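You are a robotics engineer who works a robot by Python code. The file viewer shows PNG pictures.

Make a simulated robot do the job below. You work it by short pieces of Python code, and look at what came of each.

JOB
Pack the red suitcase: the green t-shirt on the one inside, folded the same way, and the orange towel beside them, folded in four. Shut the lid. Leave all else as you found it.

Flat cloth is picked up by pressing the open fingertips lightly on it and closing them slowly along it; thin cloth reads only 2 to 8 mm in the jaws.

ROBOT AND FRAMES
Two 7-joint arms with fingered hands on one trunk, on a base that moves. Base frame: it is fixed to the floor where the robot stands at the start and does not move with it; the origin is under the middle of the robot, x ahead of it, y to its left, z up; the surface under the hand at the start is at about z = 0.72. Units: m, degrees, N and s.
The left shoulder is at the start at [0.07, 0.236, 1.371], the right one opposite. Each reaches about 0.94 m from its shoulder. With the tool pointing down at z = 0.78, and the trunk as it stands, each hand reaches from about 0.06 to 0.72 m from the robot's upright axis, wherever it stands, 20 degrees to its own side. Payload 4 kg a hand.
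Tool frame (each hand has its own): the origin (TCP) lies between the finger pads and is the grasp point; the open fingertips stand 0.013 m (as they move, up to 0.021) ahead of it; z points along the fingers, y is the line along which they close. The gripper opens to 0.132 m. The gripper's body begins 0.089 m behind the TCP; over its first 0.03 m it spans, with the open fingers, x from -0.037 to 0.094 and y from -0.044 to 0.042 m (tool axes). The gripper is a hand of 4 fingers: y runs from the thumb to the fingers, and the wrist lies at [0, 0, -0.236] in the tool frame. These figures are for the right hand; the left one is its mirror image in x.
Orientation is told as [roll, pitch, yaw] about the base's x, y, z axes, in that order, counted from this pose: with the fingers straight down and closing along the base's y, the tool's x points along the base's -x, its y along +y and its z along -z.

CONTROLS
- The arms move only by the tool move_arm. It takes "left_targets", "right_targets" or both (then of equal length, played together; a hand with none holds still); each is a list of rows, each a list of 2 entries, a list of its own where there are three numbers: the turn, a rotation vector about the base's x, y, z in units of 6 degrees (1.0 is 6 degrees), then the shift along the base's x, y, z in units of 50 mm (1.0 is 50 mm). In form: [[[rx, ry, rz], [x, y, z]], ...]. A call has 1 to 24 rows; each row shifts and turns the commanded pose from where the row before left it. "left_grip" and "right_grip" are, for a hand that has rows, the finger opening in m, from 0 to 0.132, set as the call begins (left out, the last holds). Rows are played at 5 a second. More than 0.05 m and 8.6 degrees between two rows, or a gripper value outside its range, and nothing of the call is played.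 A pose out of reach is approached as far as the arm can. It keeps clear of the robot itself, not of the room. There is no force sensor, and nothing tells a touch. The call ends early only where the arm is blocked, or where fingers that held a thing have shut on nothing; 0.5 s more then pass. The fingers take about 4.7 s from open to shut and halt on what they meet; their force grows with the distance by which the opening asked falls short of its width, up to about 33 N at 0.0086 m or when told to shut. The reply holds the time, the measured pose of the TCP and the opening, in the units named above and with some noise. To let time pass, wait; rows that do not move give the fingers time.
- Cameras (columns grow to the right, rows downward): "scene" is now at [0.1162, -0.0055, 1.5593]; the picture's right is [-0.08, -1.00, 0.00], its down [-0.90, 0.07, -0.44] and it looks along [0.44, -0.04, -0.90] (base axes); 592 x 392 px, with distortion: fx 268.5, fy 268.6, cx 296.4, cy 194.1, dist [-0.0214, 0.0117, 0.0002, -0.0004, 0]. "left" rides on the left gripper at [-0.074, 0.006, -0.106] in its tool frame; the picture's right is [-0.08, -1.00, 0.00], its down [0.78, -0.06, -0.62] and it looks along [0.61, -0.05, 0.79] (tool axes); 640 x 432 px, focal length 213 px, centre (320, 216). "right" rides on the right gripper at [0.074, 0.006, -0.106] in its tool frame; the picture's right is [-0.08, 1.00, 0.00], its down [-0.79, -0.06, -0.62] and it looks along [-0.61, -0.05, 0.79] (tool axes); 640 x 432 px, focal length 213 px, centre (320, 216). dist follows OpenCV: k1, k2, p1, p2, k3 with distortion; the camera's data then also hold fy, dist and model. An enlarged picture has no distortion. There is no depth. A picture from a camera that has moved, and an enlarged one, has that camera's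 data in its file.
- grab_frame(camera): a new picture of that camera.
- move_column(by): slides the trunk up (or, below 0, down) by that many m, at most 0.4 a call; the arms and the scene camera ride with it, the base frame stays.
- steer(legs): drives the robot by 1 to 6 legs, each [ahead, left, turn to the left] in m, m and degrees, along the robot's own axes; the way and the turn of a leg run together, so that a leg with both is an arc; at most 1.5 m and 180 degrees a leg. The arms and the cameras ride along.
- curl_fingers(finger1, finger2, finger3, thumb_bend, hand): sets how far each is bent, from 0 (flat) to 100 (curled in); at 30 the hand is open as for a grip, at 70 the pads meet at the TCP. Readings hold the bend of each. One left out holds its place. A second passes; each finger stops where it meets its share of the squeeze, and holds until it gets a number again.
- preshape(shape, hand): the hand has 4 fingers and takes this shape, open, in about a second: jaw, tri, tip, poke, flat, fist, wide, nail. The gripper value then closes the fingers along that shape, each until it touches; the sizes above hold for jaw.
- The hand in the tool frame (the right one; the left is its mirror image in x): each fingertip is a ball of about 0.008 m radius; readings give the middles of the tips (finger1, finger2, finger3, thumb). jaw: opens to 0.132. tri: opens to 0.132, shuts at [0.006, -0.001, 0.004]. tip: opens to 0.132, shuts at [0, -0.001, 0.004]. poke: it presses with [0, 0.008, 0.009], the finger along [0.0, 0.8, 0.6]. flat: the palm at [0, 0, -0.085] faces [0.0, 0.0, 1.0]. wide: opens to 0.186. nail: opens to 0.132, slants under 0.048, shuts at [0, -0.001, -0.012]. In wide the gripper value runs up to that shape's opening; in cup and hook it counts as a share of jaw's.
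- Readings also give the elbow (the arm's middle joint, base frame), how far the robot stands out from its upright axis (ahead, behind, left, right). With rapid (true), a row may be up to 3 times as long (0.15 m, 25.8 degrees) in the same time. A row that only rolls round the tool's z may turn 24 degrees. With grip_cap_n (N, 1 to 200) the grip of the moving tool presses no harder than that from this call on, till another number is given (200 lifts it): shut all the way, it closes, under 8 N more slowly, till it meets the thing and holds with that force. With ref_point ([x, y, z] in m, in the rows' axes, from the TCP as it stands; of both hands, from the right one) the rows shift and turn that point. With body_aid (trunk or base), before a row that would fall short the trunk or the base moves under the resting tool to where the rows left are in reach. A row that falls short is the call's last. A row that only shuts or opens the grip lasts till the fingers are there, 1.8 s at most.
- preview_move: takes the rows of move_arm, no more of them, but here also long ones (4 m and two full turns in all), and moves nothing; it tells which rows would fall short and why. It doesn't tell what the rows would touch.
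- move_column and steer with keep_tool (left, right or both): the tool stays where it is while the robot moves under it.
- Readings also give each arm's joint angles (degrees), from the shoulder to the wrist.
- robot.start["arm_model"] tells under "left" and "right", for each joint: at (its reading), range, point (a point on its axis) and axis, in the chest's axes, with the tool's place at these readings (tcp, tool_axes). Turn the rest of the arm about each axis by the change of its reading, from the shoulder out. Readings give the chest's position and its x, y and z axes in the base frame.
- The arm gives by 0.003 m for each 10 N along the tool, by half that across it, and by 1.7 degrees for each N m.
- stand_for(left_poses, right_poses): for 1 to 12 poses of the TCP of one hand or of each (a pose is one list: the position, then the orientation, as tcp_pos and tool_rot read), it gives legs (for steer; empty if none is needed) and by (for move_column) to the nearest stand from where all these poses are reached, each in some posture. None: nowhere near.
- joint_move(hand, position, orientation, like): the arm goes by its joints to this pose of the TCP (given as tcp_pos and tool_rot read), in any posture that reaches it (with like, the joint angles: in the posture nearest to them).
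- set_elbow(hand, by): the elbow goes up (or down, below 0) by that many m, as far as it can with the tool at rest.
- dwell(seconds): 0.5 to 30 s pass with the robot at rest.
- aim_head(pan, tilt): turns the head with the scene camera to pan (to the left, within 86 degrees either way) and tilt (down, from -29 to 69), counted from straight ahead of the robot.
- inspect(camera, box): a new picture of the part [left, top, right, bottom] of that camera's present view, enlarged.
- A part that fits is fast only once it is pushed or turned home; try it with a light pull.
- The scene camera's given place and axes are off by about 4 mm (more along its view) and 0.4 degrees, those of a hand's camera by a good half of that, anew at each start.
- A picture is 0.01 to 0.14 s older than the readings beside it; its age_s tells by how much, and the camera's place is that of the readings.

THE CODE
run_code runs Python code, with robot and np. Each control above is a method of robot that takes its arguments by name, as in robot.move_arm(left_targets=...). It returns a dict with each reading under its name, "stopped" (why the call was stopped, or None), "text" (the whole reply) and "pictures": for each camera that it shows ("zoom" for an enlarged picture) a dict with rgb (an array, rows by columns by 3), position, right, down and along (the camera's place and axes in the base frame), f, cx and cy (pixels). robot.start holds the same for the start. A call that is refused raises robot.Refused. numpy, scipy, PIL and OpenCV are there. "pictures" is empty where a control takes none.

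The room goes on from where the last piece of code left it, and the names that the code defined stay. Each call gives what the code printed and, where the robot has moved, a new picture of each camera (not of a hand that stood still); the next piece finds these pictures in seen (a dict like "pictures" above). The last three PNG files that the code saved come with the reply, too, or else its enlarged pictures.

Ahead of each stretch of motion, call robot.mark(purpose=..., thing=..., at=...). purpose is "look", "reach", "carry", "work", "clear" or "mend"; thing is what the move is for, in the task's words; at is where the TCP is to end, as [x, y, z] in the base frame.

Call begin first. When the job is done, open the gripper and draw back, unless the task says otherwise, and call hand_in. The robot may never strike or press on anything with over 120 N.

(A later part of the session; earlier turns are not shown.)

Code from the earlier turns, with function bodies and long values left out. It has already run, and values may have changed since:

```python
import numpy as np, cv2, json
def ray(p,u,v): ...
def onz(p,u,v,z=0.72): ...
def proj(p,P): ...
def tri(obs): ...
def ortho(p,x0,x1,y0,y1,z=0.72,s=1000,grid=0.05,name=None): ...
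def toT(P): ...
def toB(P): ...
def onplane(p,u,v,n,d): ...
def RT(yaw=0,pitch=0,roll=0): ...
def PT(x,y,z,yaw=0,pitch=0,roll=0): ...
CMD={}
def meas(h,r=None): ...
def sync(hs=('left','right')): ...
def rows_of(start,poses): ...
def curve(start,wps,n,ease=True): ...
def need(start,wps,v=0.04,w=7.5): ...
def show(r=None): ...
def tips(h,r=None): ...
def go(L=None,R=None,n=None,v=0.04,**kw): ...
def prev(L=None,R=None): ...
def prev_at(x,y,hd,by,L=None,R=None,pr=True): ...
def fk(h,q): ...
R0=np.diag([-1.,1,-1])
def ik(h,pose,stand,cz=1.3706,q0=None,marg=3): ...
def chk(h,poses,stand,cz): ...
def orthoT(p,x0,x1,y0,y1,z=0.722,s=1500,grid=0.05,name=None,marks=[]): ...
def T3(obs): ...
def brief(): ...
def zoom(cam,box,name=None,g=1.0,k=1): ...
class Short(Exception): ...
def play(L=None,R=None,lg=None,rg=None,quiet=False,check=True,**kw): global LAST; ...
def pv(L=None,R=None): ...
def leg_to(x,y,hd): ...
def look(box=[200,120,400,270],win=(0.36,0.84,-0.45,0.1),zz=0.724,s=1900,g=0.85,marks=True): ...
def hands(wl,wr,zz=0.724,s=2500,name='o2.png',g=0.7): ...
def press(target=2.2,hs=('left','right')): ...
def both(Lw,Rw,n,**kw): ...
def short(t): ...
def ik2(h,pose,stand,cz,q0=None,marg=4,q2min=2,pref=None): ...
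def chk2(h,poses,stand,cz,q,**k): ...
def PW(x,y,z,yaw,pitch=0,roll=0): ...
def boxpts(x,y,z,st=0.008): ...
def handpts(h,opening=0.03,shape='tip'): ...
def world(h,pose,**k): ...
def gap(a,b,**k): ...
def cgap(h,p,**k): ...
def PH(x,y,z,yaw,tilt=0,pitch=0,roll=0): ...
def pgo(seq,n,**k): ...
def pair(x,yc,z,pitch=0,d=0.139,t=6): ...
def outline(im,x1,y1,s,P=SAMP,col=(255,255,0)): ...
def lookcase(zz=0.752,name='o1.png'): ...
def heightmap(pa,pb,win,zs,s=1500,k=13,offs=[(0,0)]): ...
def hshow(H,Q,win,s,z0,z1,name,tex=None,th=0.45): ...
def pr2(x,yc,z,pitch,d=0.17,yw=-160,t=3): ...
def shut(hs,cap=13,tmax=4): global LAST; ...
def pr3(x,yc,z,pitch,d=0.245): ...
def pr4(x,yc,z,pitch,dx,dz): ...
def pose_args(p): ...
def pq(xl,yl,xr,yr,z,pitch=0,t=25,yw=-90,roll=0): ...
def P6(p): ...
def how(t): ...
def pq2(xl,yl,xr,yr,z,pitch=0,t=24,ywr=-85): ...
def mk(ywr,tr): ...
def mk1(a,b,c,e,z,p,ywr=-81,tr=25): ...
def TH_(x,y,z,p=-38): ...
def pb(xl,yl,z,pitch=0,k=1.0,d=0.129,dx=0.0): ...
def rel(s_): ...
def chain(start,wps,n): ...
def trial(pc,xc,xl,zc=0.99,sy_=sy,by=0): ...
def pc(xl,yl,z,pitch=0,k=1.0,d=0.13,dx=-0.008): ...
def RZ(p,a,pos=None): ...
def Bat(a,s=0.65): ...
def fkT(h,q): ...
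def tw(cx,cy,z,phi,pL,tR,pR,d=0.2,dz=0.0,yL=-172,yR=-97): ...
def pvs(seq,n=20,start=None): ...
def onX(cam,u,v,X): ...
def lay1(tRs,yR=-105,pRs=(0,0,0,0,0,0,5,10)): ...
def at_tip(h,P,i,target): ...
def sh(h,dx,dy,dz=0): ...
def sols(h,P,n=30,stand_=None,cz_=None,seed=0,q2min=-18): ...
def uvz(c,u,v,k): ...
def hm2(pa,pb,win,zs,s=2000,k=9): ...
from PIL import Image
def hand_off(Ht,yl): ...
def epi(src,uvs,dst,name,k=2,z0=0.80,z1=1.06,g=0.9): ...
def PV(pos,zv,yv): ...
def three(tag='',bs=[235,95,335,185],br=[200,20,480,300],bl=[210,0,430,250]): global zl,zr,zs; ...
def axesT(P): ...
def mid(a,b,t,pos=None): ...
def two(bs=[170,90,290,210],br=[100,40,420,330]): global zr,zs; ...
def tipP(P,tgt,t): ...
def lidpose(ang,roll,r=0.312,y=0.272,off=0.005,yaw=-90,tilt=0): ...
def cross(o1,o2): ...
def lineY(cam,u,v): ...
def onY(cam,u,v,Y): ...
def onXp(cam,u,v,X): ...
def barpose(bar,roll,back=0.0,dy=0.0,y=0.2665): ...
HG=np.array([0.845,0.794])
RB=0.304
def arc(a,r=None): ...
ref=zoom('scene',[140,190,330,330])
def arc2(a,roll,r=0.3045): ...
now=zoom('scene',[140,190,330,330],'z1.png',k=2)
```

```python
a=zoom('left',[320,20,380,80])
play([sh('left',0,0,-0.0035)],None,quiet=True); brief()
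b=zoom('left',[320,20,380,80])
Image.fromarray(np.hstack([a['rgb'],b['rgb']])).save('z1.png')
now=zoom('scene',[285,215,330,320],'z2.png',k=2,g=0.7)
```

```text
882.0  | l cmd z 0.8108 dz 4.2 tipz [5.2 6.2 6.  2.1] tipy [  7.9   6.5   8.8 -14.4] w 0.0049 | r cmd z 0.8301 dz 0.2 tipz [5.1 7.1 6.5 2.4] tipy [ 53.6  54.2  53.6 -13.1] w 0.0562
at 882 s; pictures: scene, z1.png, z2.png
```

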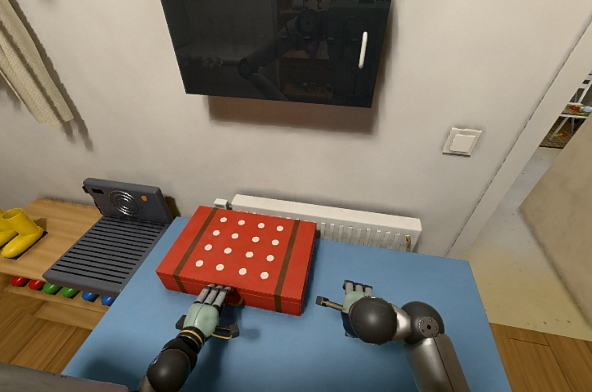

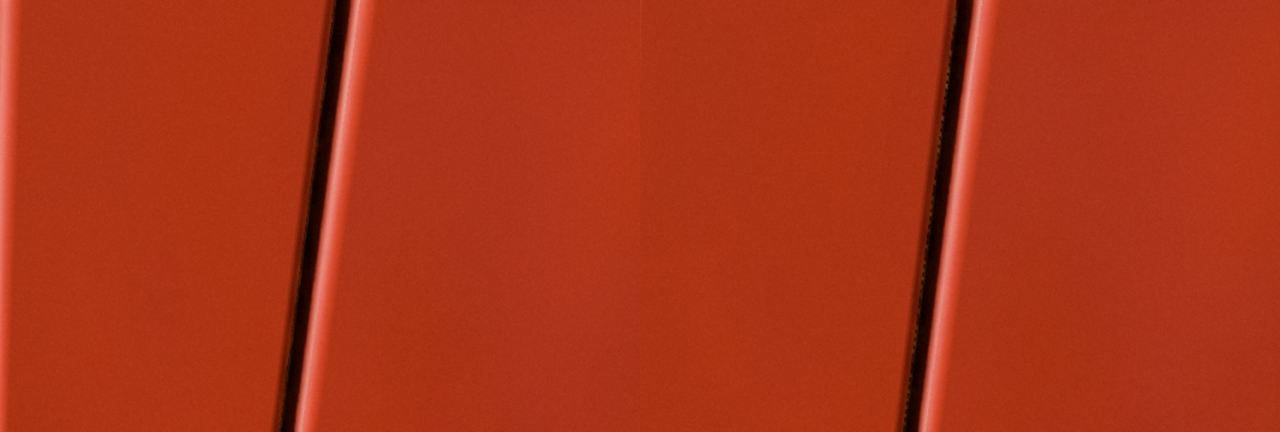

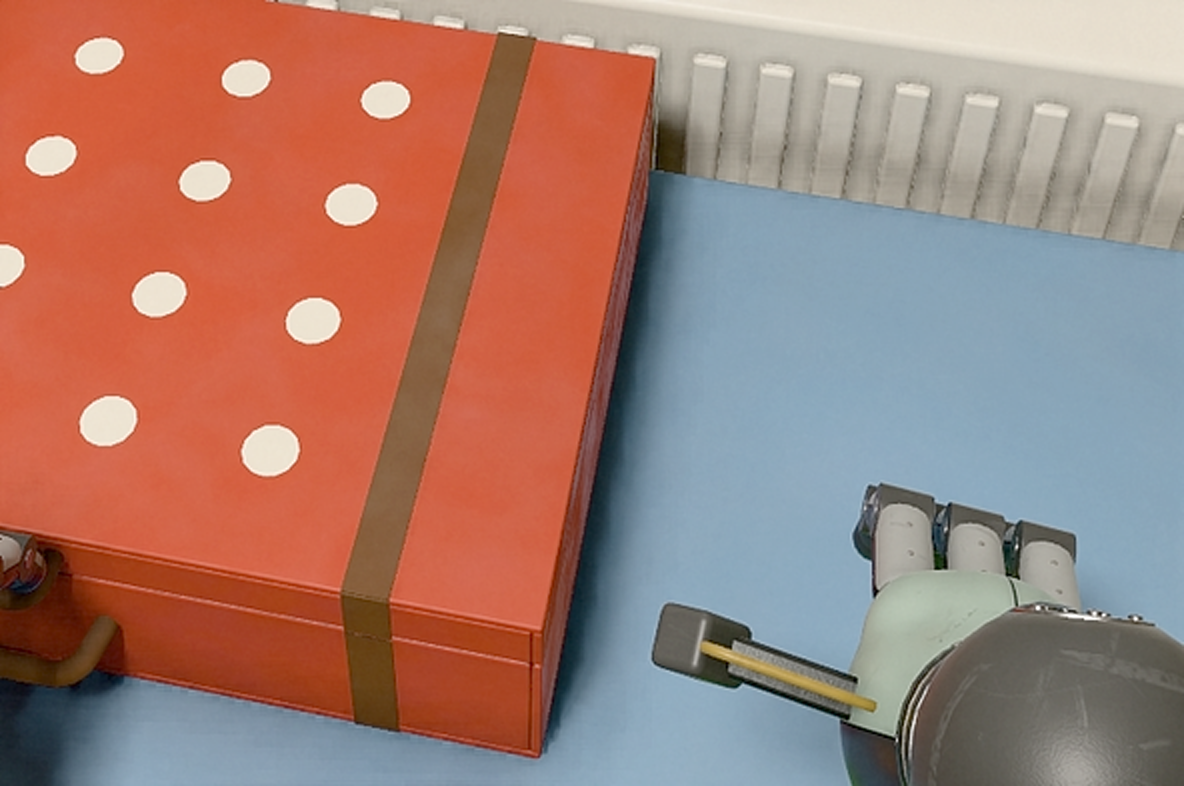

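```python
Lend=PH(0.48,0.31,0.95,-90,0,roll=60); Rend=PH(0.53,-0.17,0.92,-92,5,roll=30)
robot.mark(purpose='clear',thing='suitcase',at=[float(v) for v in Lend[0]])
P0=sh('left',0,0,0.0075)
W=[PH(0.518,0.264,0.828,-90,0,roll=65),PH(0.495,0.275,0.865,-90,0,roll=63),Lend]
print(pv([P0]+W,[CMD['right']]*2+[mid(CMD['right'],Rend,0.4),Rend]))
play([P0,P0],None,lg=0.024,quiet=True); brief()
go([W[0]],None,n=3,quiet=True)
both(W[1:],[mid(CMD['right'],Rend,0.4),Rend],10,lg=0.10,rg=0.10)
LAST=robot.dwell(seconds=1.0); show()
now=zoom('scene',[140,180,340,335],'z1.png',k=2)
zl=zoom('left',[200,0,640,300],'z2.png',g=0.8,k=2)
```

```text
left hand would fall short: row 4 (row 4: joint 4 at its end (1 is at the shoulder); short by 0.023 m and 1.0 degrees; the last pose is in reach with 
882.9  | l cmd z 0.8183 dz -0.7 tipz [5.1 5.8 6.2 3. ] tipy [ 11.2  11.   10.7 -18. ] w 0.0113 | r cmd z 0.8301 dz 0.2 tipz [5.1 7.1 6.5 2.4] tipy [ 53.6  54.2  53.6 -13.1] w 0.0562
Traceback (most recent call last):
  File "code389", line 8, in <module>
    both(W[1:],[mid(CMD['right'],Rend,0.4),Rend],10,lg=0.10,rg=0.10)
    ~~~~^^^^^^^^^^^^^^^^^^^^^^^^^^^^^^^^^^^^^^^^^^^^^^^^^^^^^^^^^^^^
  File "code45", line 8, in both
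    return play(cv(CMD['left'],Lw) if Lw else None,cv(CMD['right'],Rw) if Rw else None,**kw)
  File "code22", line 13, in play
    if 'every row is in reach' not in t: raise Short(' | '.join(l for l in t.split('\n') if 'fingertips' not in l))
                                         ^^^^^^^^^^^^^^^^^^^^^^^^^^^^^^^^^^^^^^^^^^^^^^^^^^^^^^^^^^^^^^^^^^^^^^^^^^
Short: left hand would fall short: row 9, 10 (row 9: joint 4 at its end (1 is at the shoulder); short by 0.008 m and 0.0 degrees; the last pose is in reach with the trunk moved by 0.05 m; with body_aid the robot looks for a place from which the rows are in reach)
at 884 s; pictures: scene, left
```

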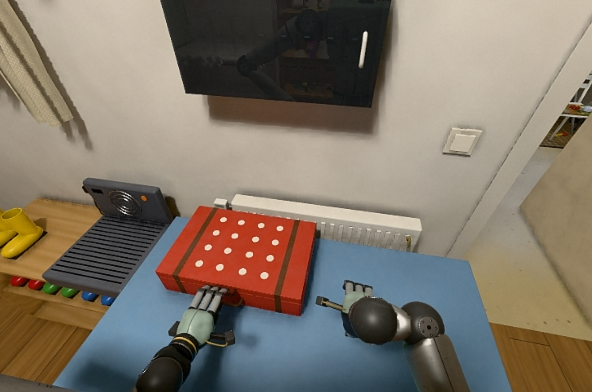

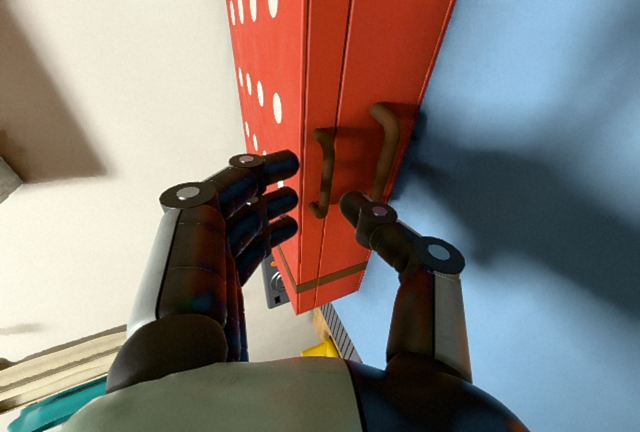

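```python
ok=None
for Lend in (PH(0.48,0.35,0.905,-90,0,roll=62),PH(0.49,0.37,0.90,-90,0,roll=62),PH(0.50,0.36,0.90,-90,0,roll=60)):
    W=[PH(0.495,0.28,0.86,-90,0,roll=64),Lend]
    t=pv(W,[mid(CMD['right'],Rend,0.4),Rend]); print(t,cgap('left',Lend,opening=0.1,shape='jaw'))
    if 'every row' in t: ok=W; break
robot.mark(purpose='clear',thing='suitcase',at=[float(v) for v in ok[-1][0]])
both(ok,[mid(CMD['right'],Rend,0.4),Rend],9,lg=0.09,rg=0.10)
LAST=robot.dwell(seconds=1.0); show()
now=zoom('scene',[140,180,340,335],'z1.png',k=2)
zl=zoom('left',[200,0,640,300],'z2.png',g=0.8,k=2)
```

```text
every row is in reach 0.10795021508735285
t 887.4 stopped None base [0.0874, -0.0131, 8.0] chest z 1.2739
  left T [0.4798 0.3495 0.9048] rpy [ 61.9  -0.1 -89.9] err mm [-0.1 -0.5 -0.2] w 0.0859 bend [43.0, 43.0, 43.0, 45.0] q [17.5, 89.9, -97.6, 136.4, 62.0, -26.8, 50.3]
  right T [ 0.5301 -0.1692  0.9193] rpy [ 29.8   5.1 -91.9] err mm [-0.1  0.8 -0.7] w 0.0985 bend [39.0, 40.0, 39.0, 41.0] q [-10.5, -4.6, -6.7, 138.4, -27.4, -99.2, 33.3]
t 888.4 stopped None base [0.0874, -0.0131, 8.0] chest z 1.2739
  left T [0.4796 0.3496 0.9045] rpy [ 61.9   0.  -89.8] err mm [-0.3 -0.4 -0.5] w 0.0859 bend [43.0, 43.0, 43.0, 45.0] q [17.5, 89.8, -97.6, 136.3, 62.1, -26.7, 50.2]
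  right T [ 0.5297 -0.1693  0.9201] rpy [ 29.8   5.1 -92. ] err mm [-0.4  0.6  0.1] w 0.0985 bend [39.0, 40.0, 39.0, 41.0] q [-10.5, -4.6, -6.7, 138.5, -27.4, -99.3, 33.3]
at 888 s; pictures: scene, right, left, z1.png, z2.png
```

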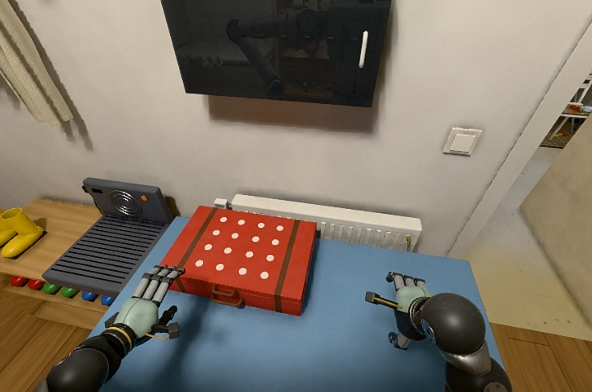

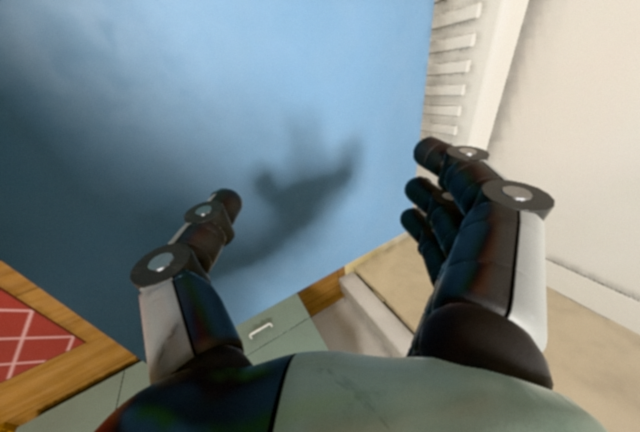

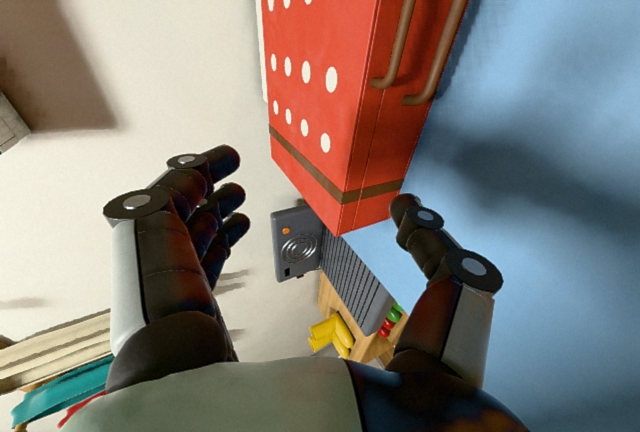

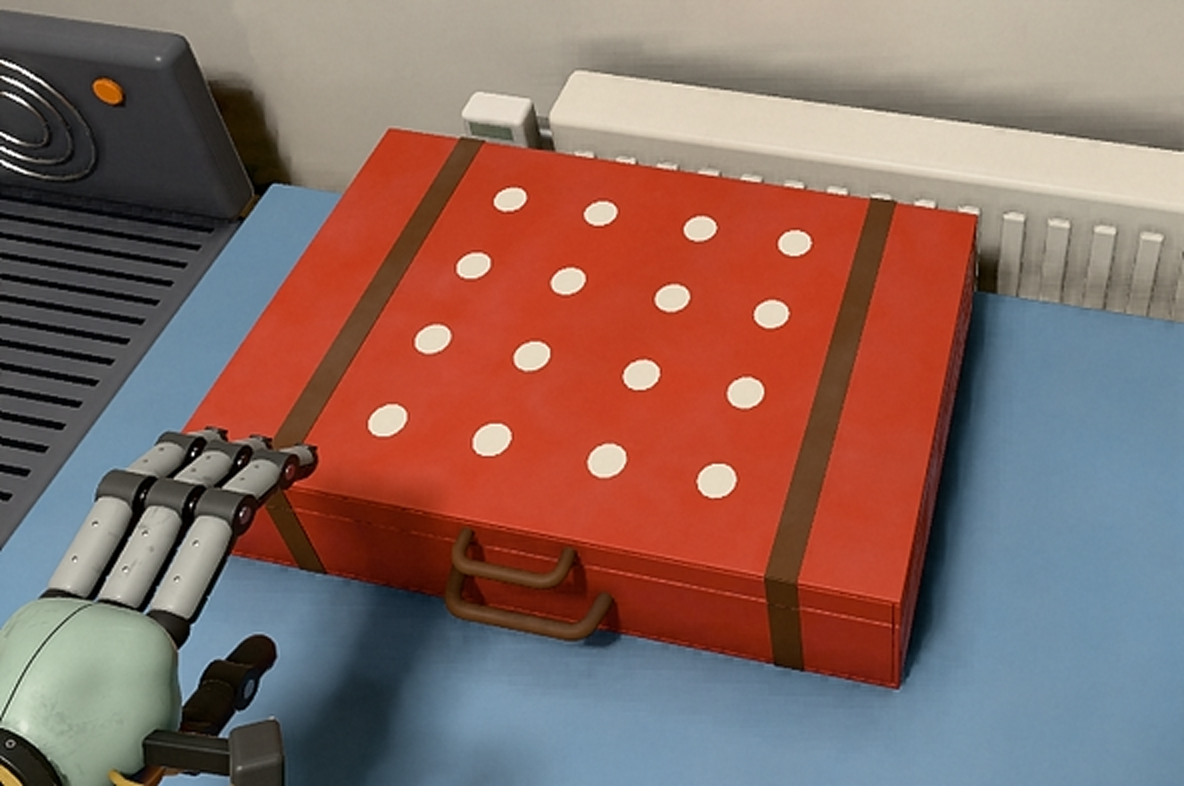

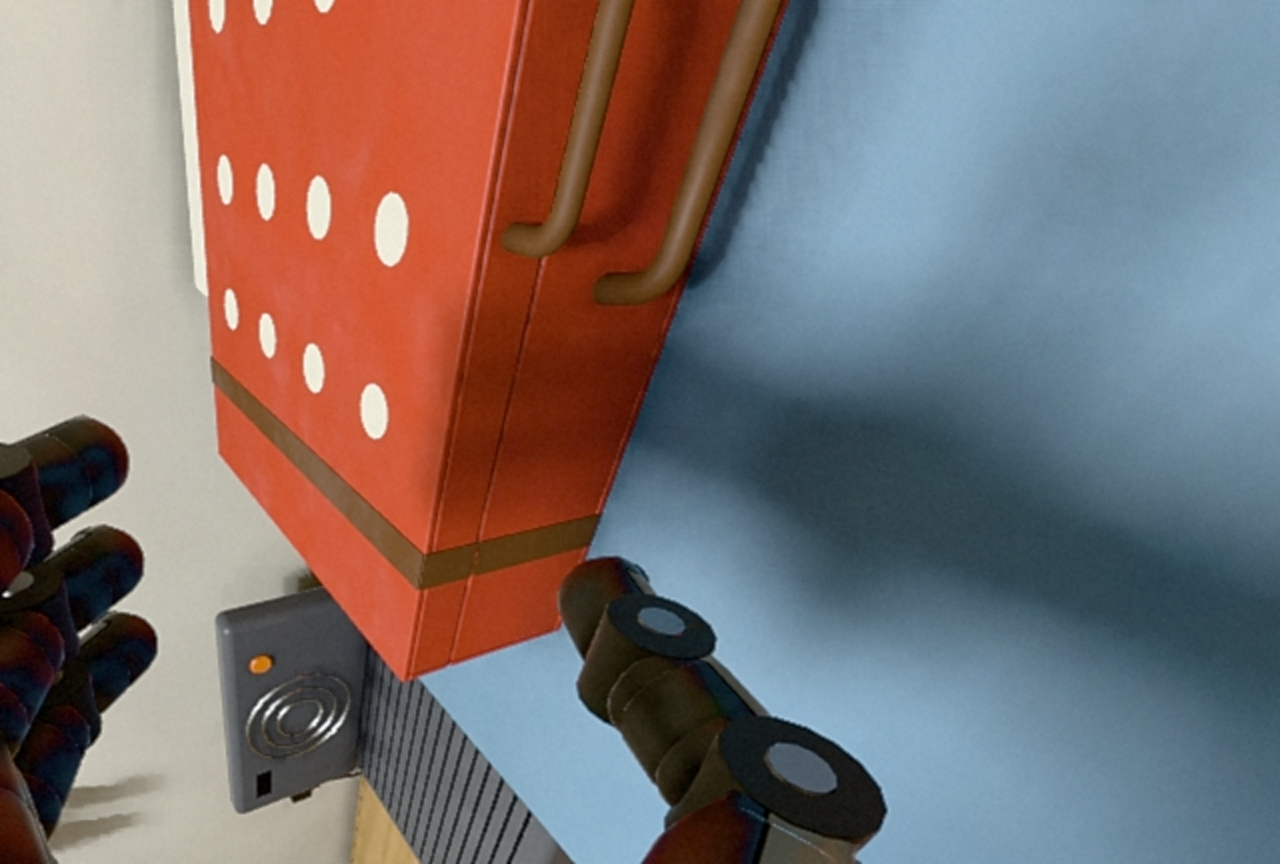

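Request:
hand_in()

```text
Handed in.
```

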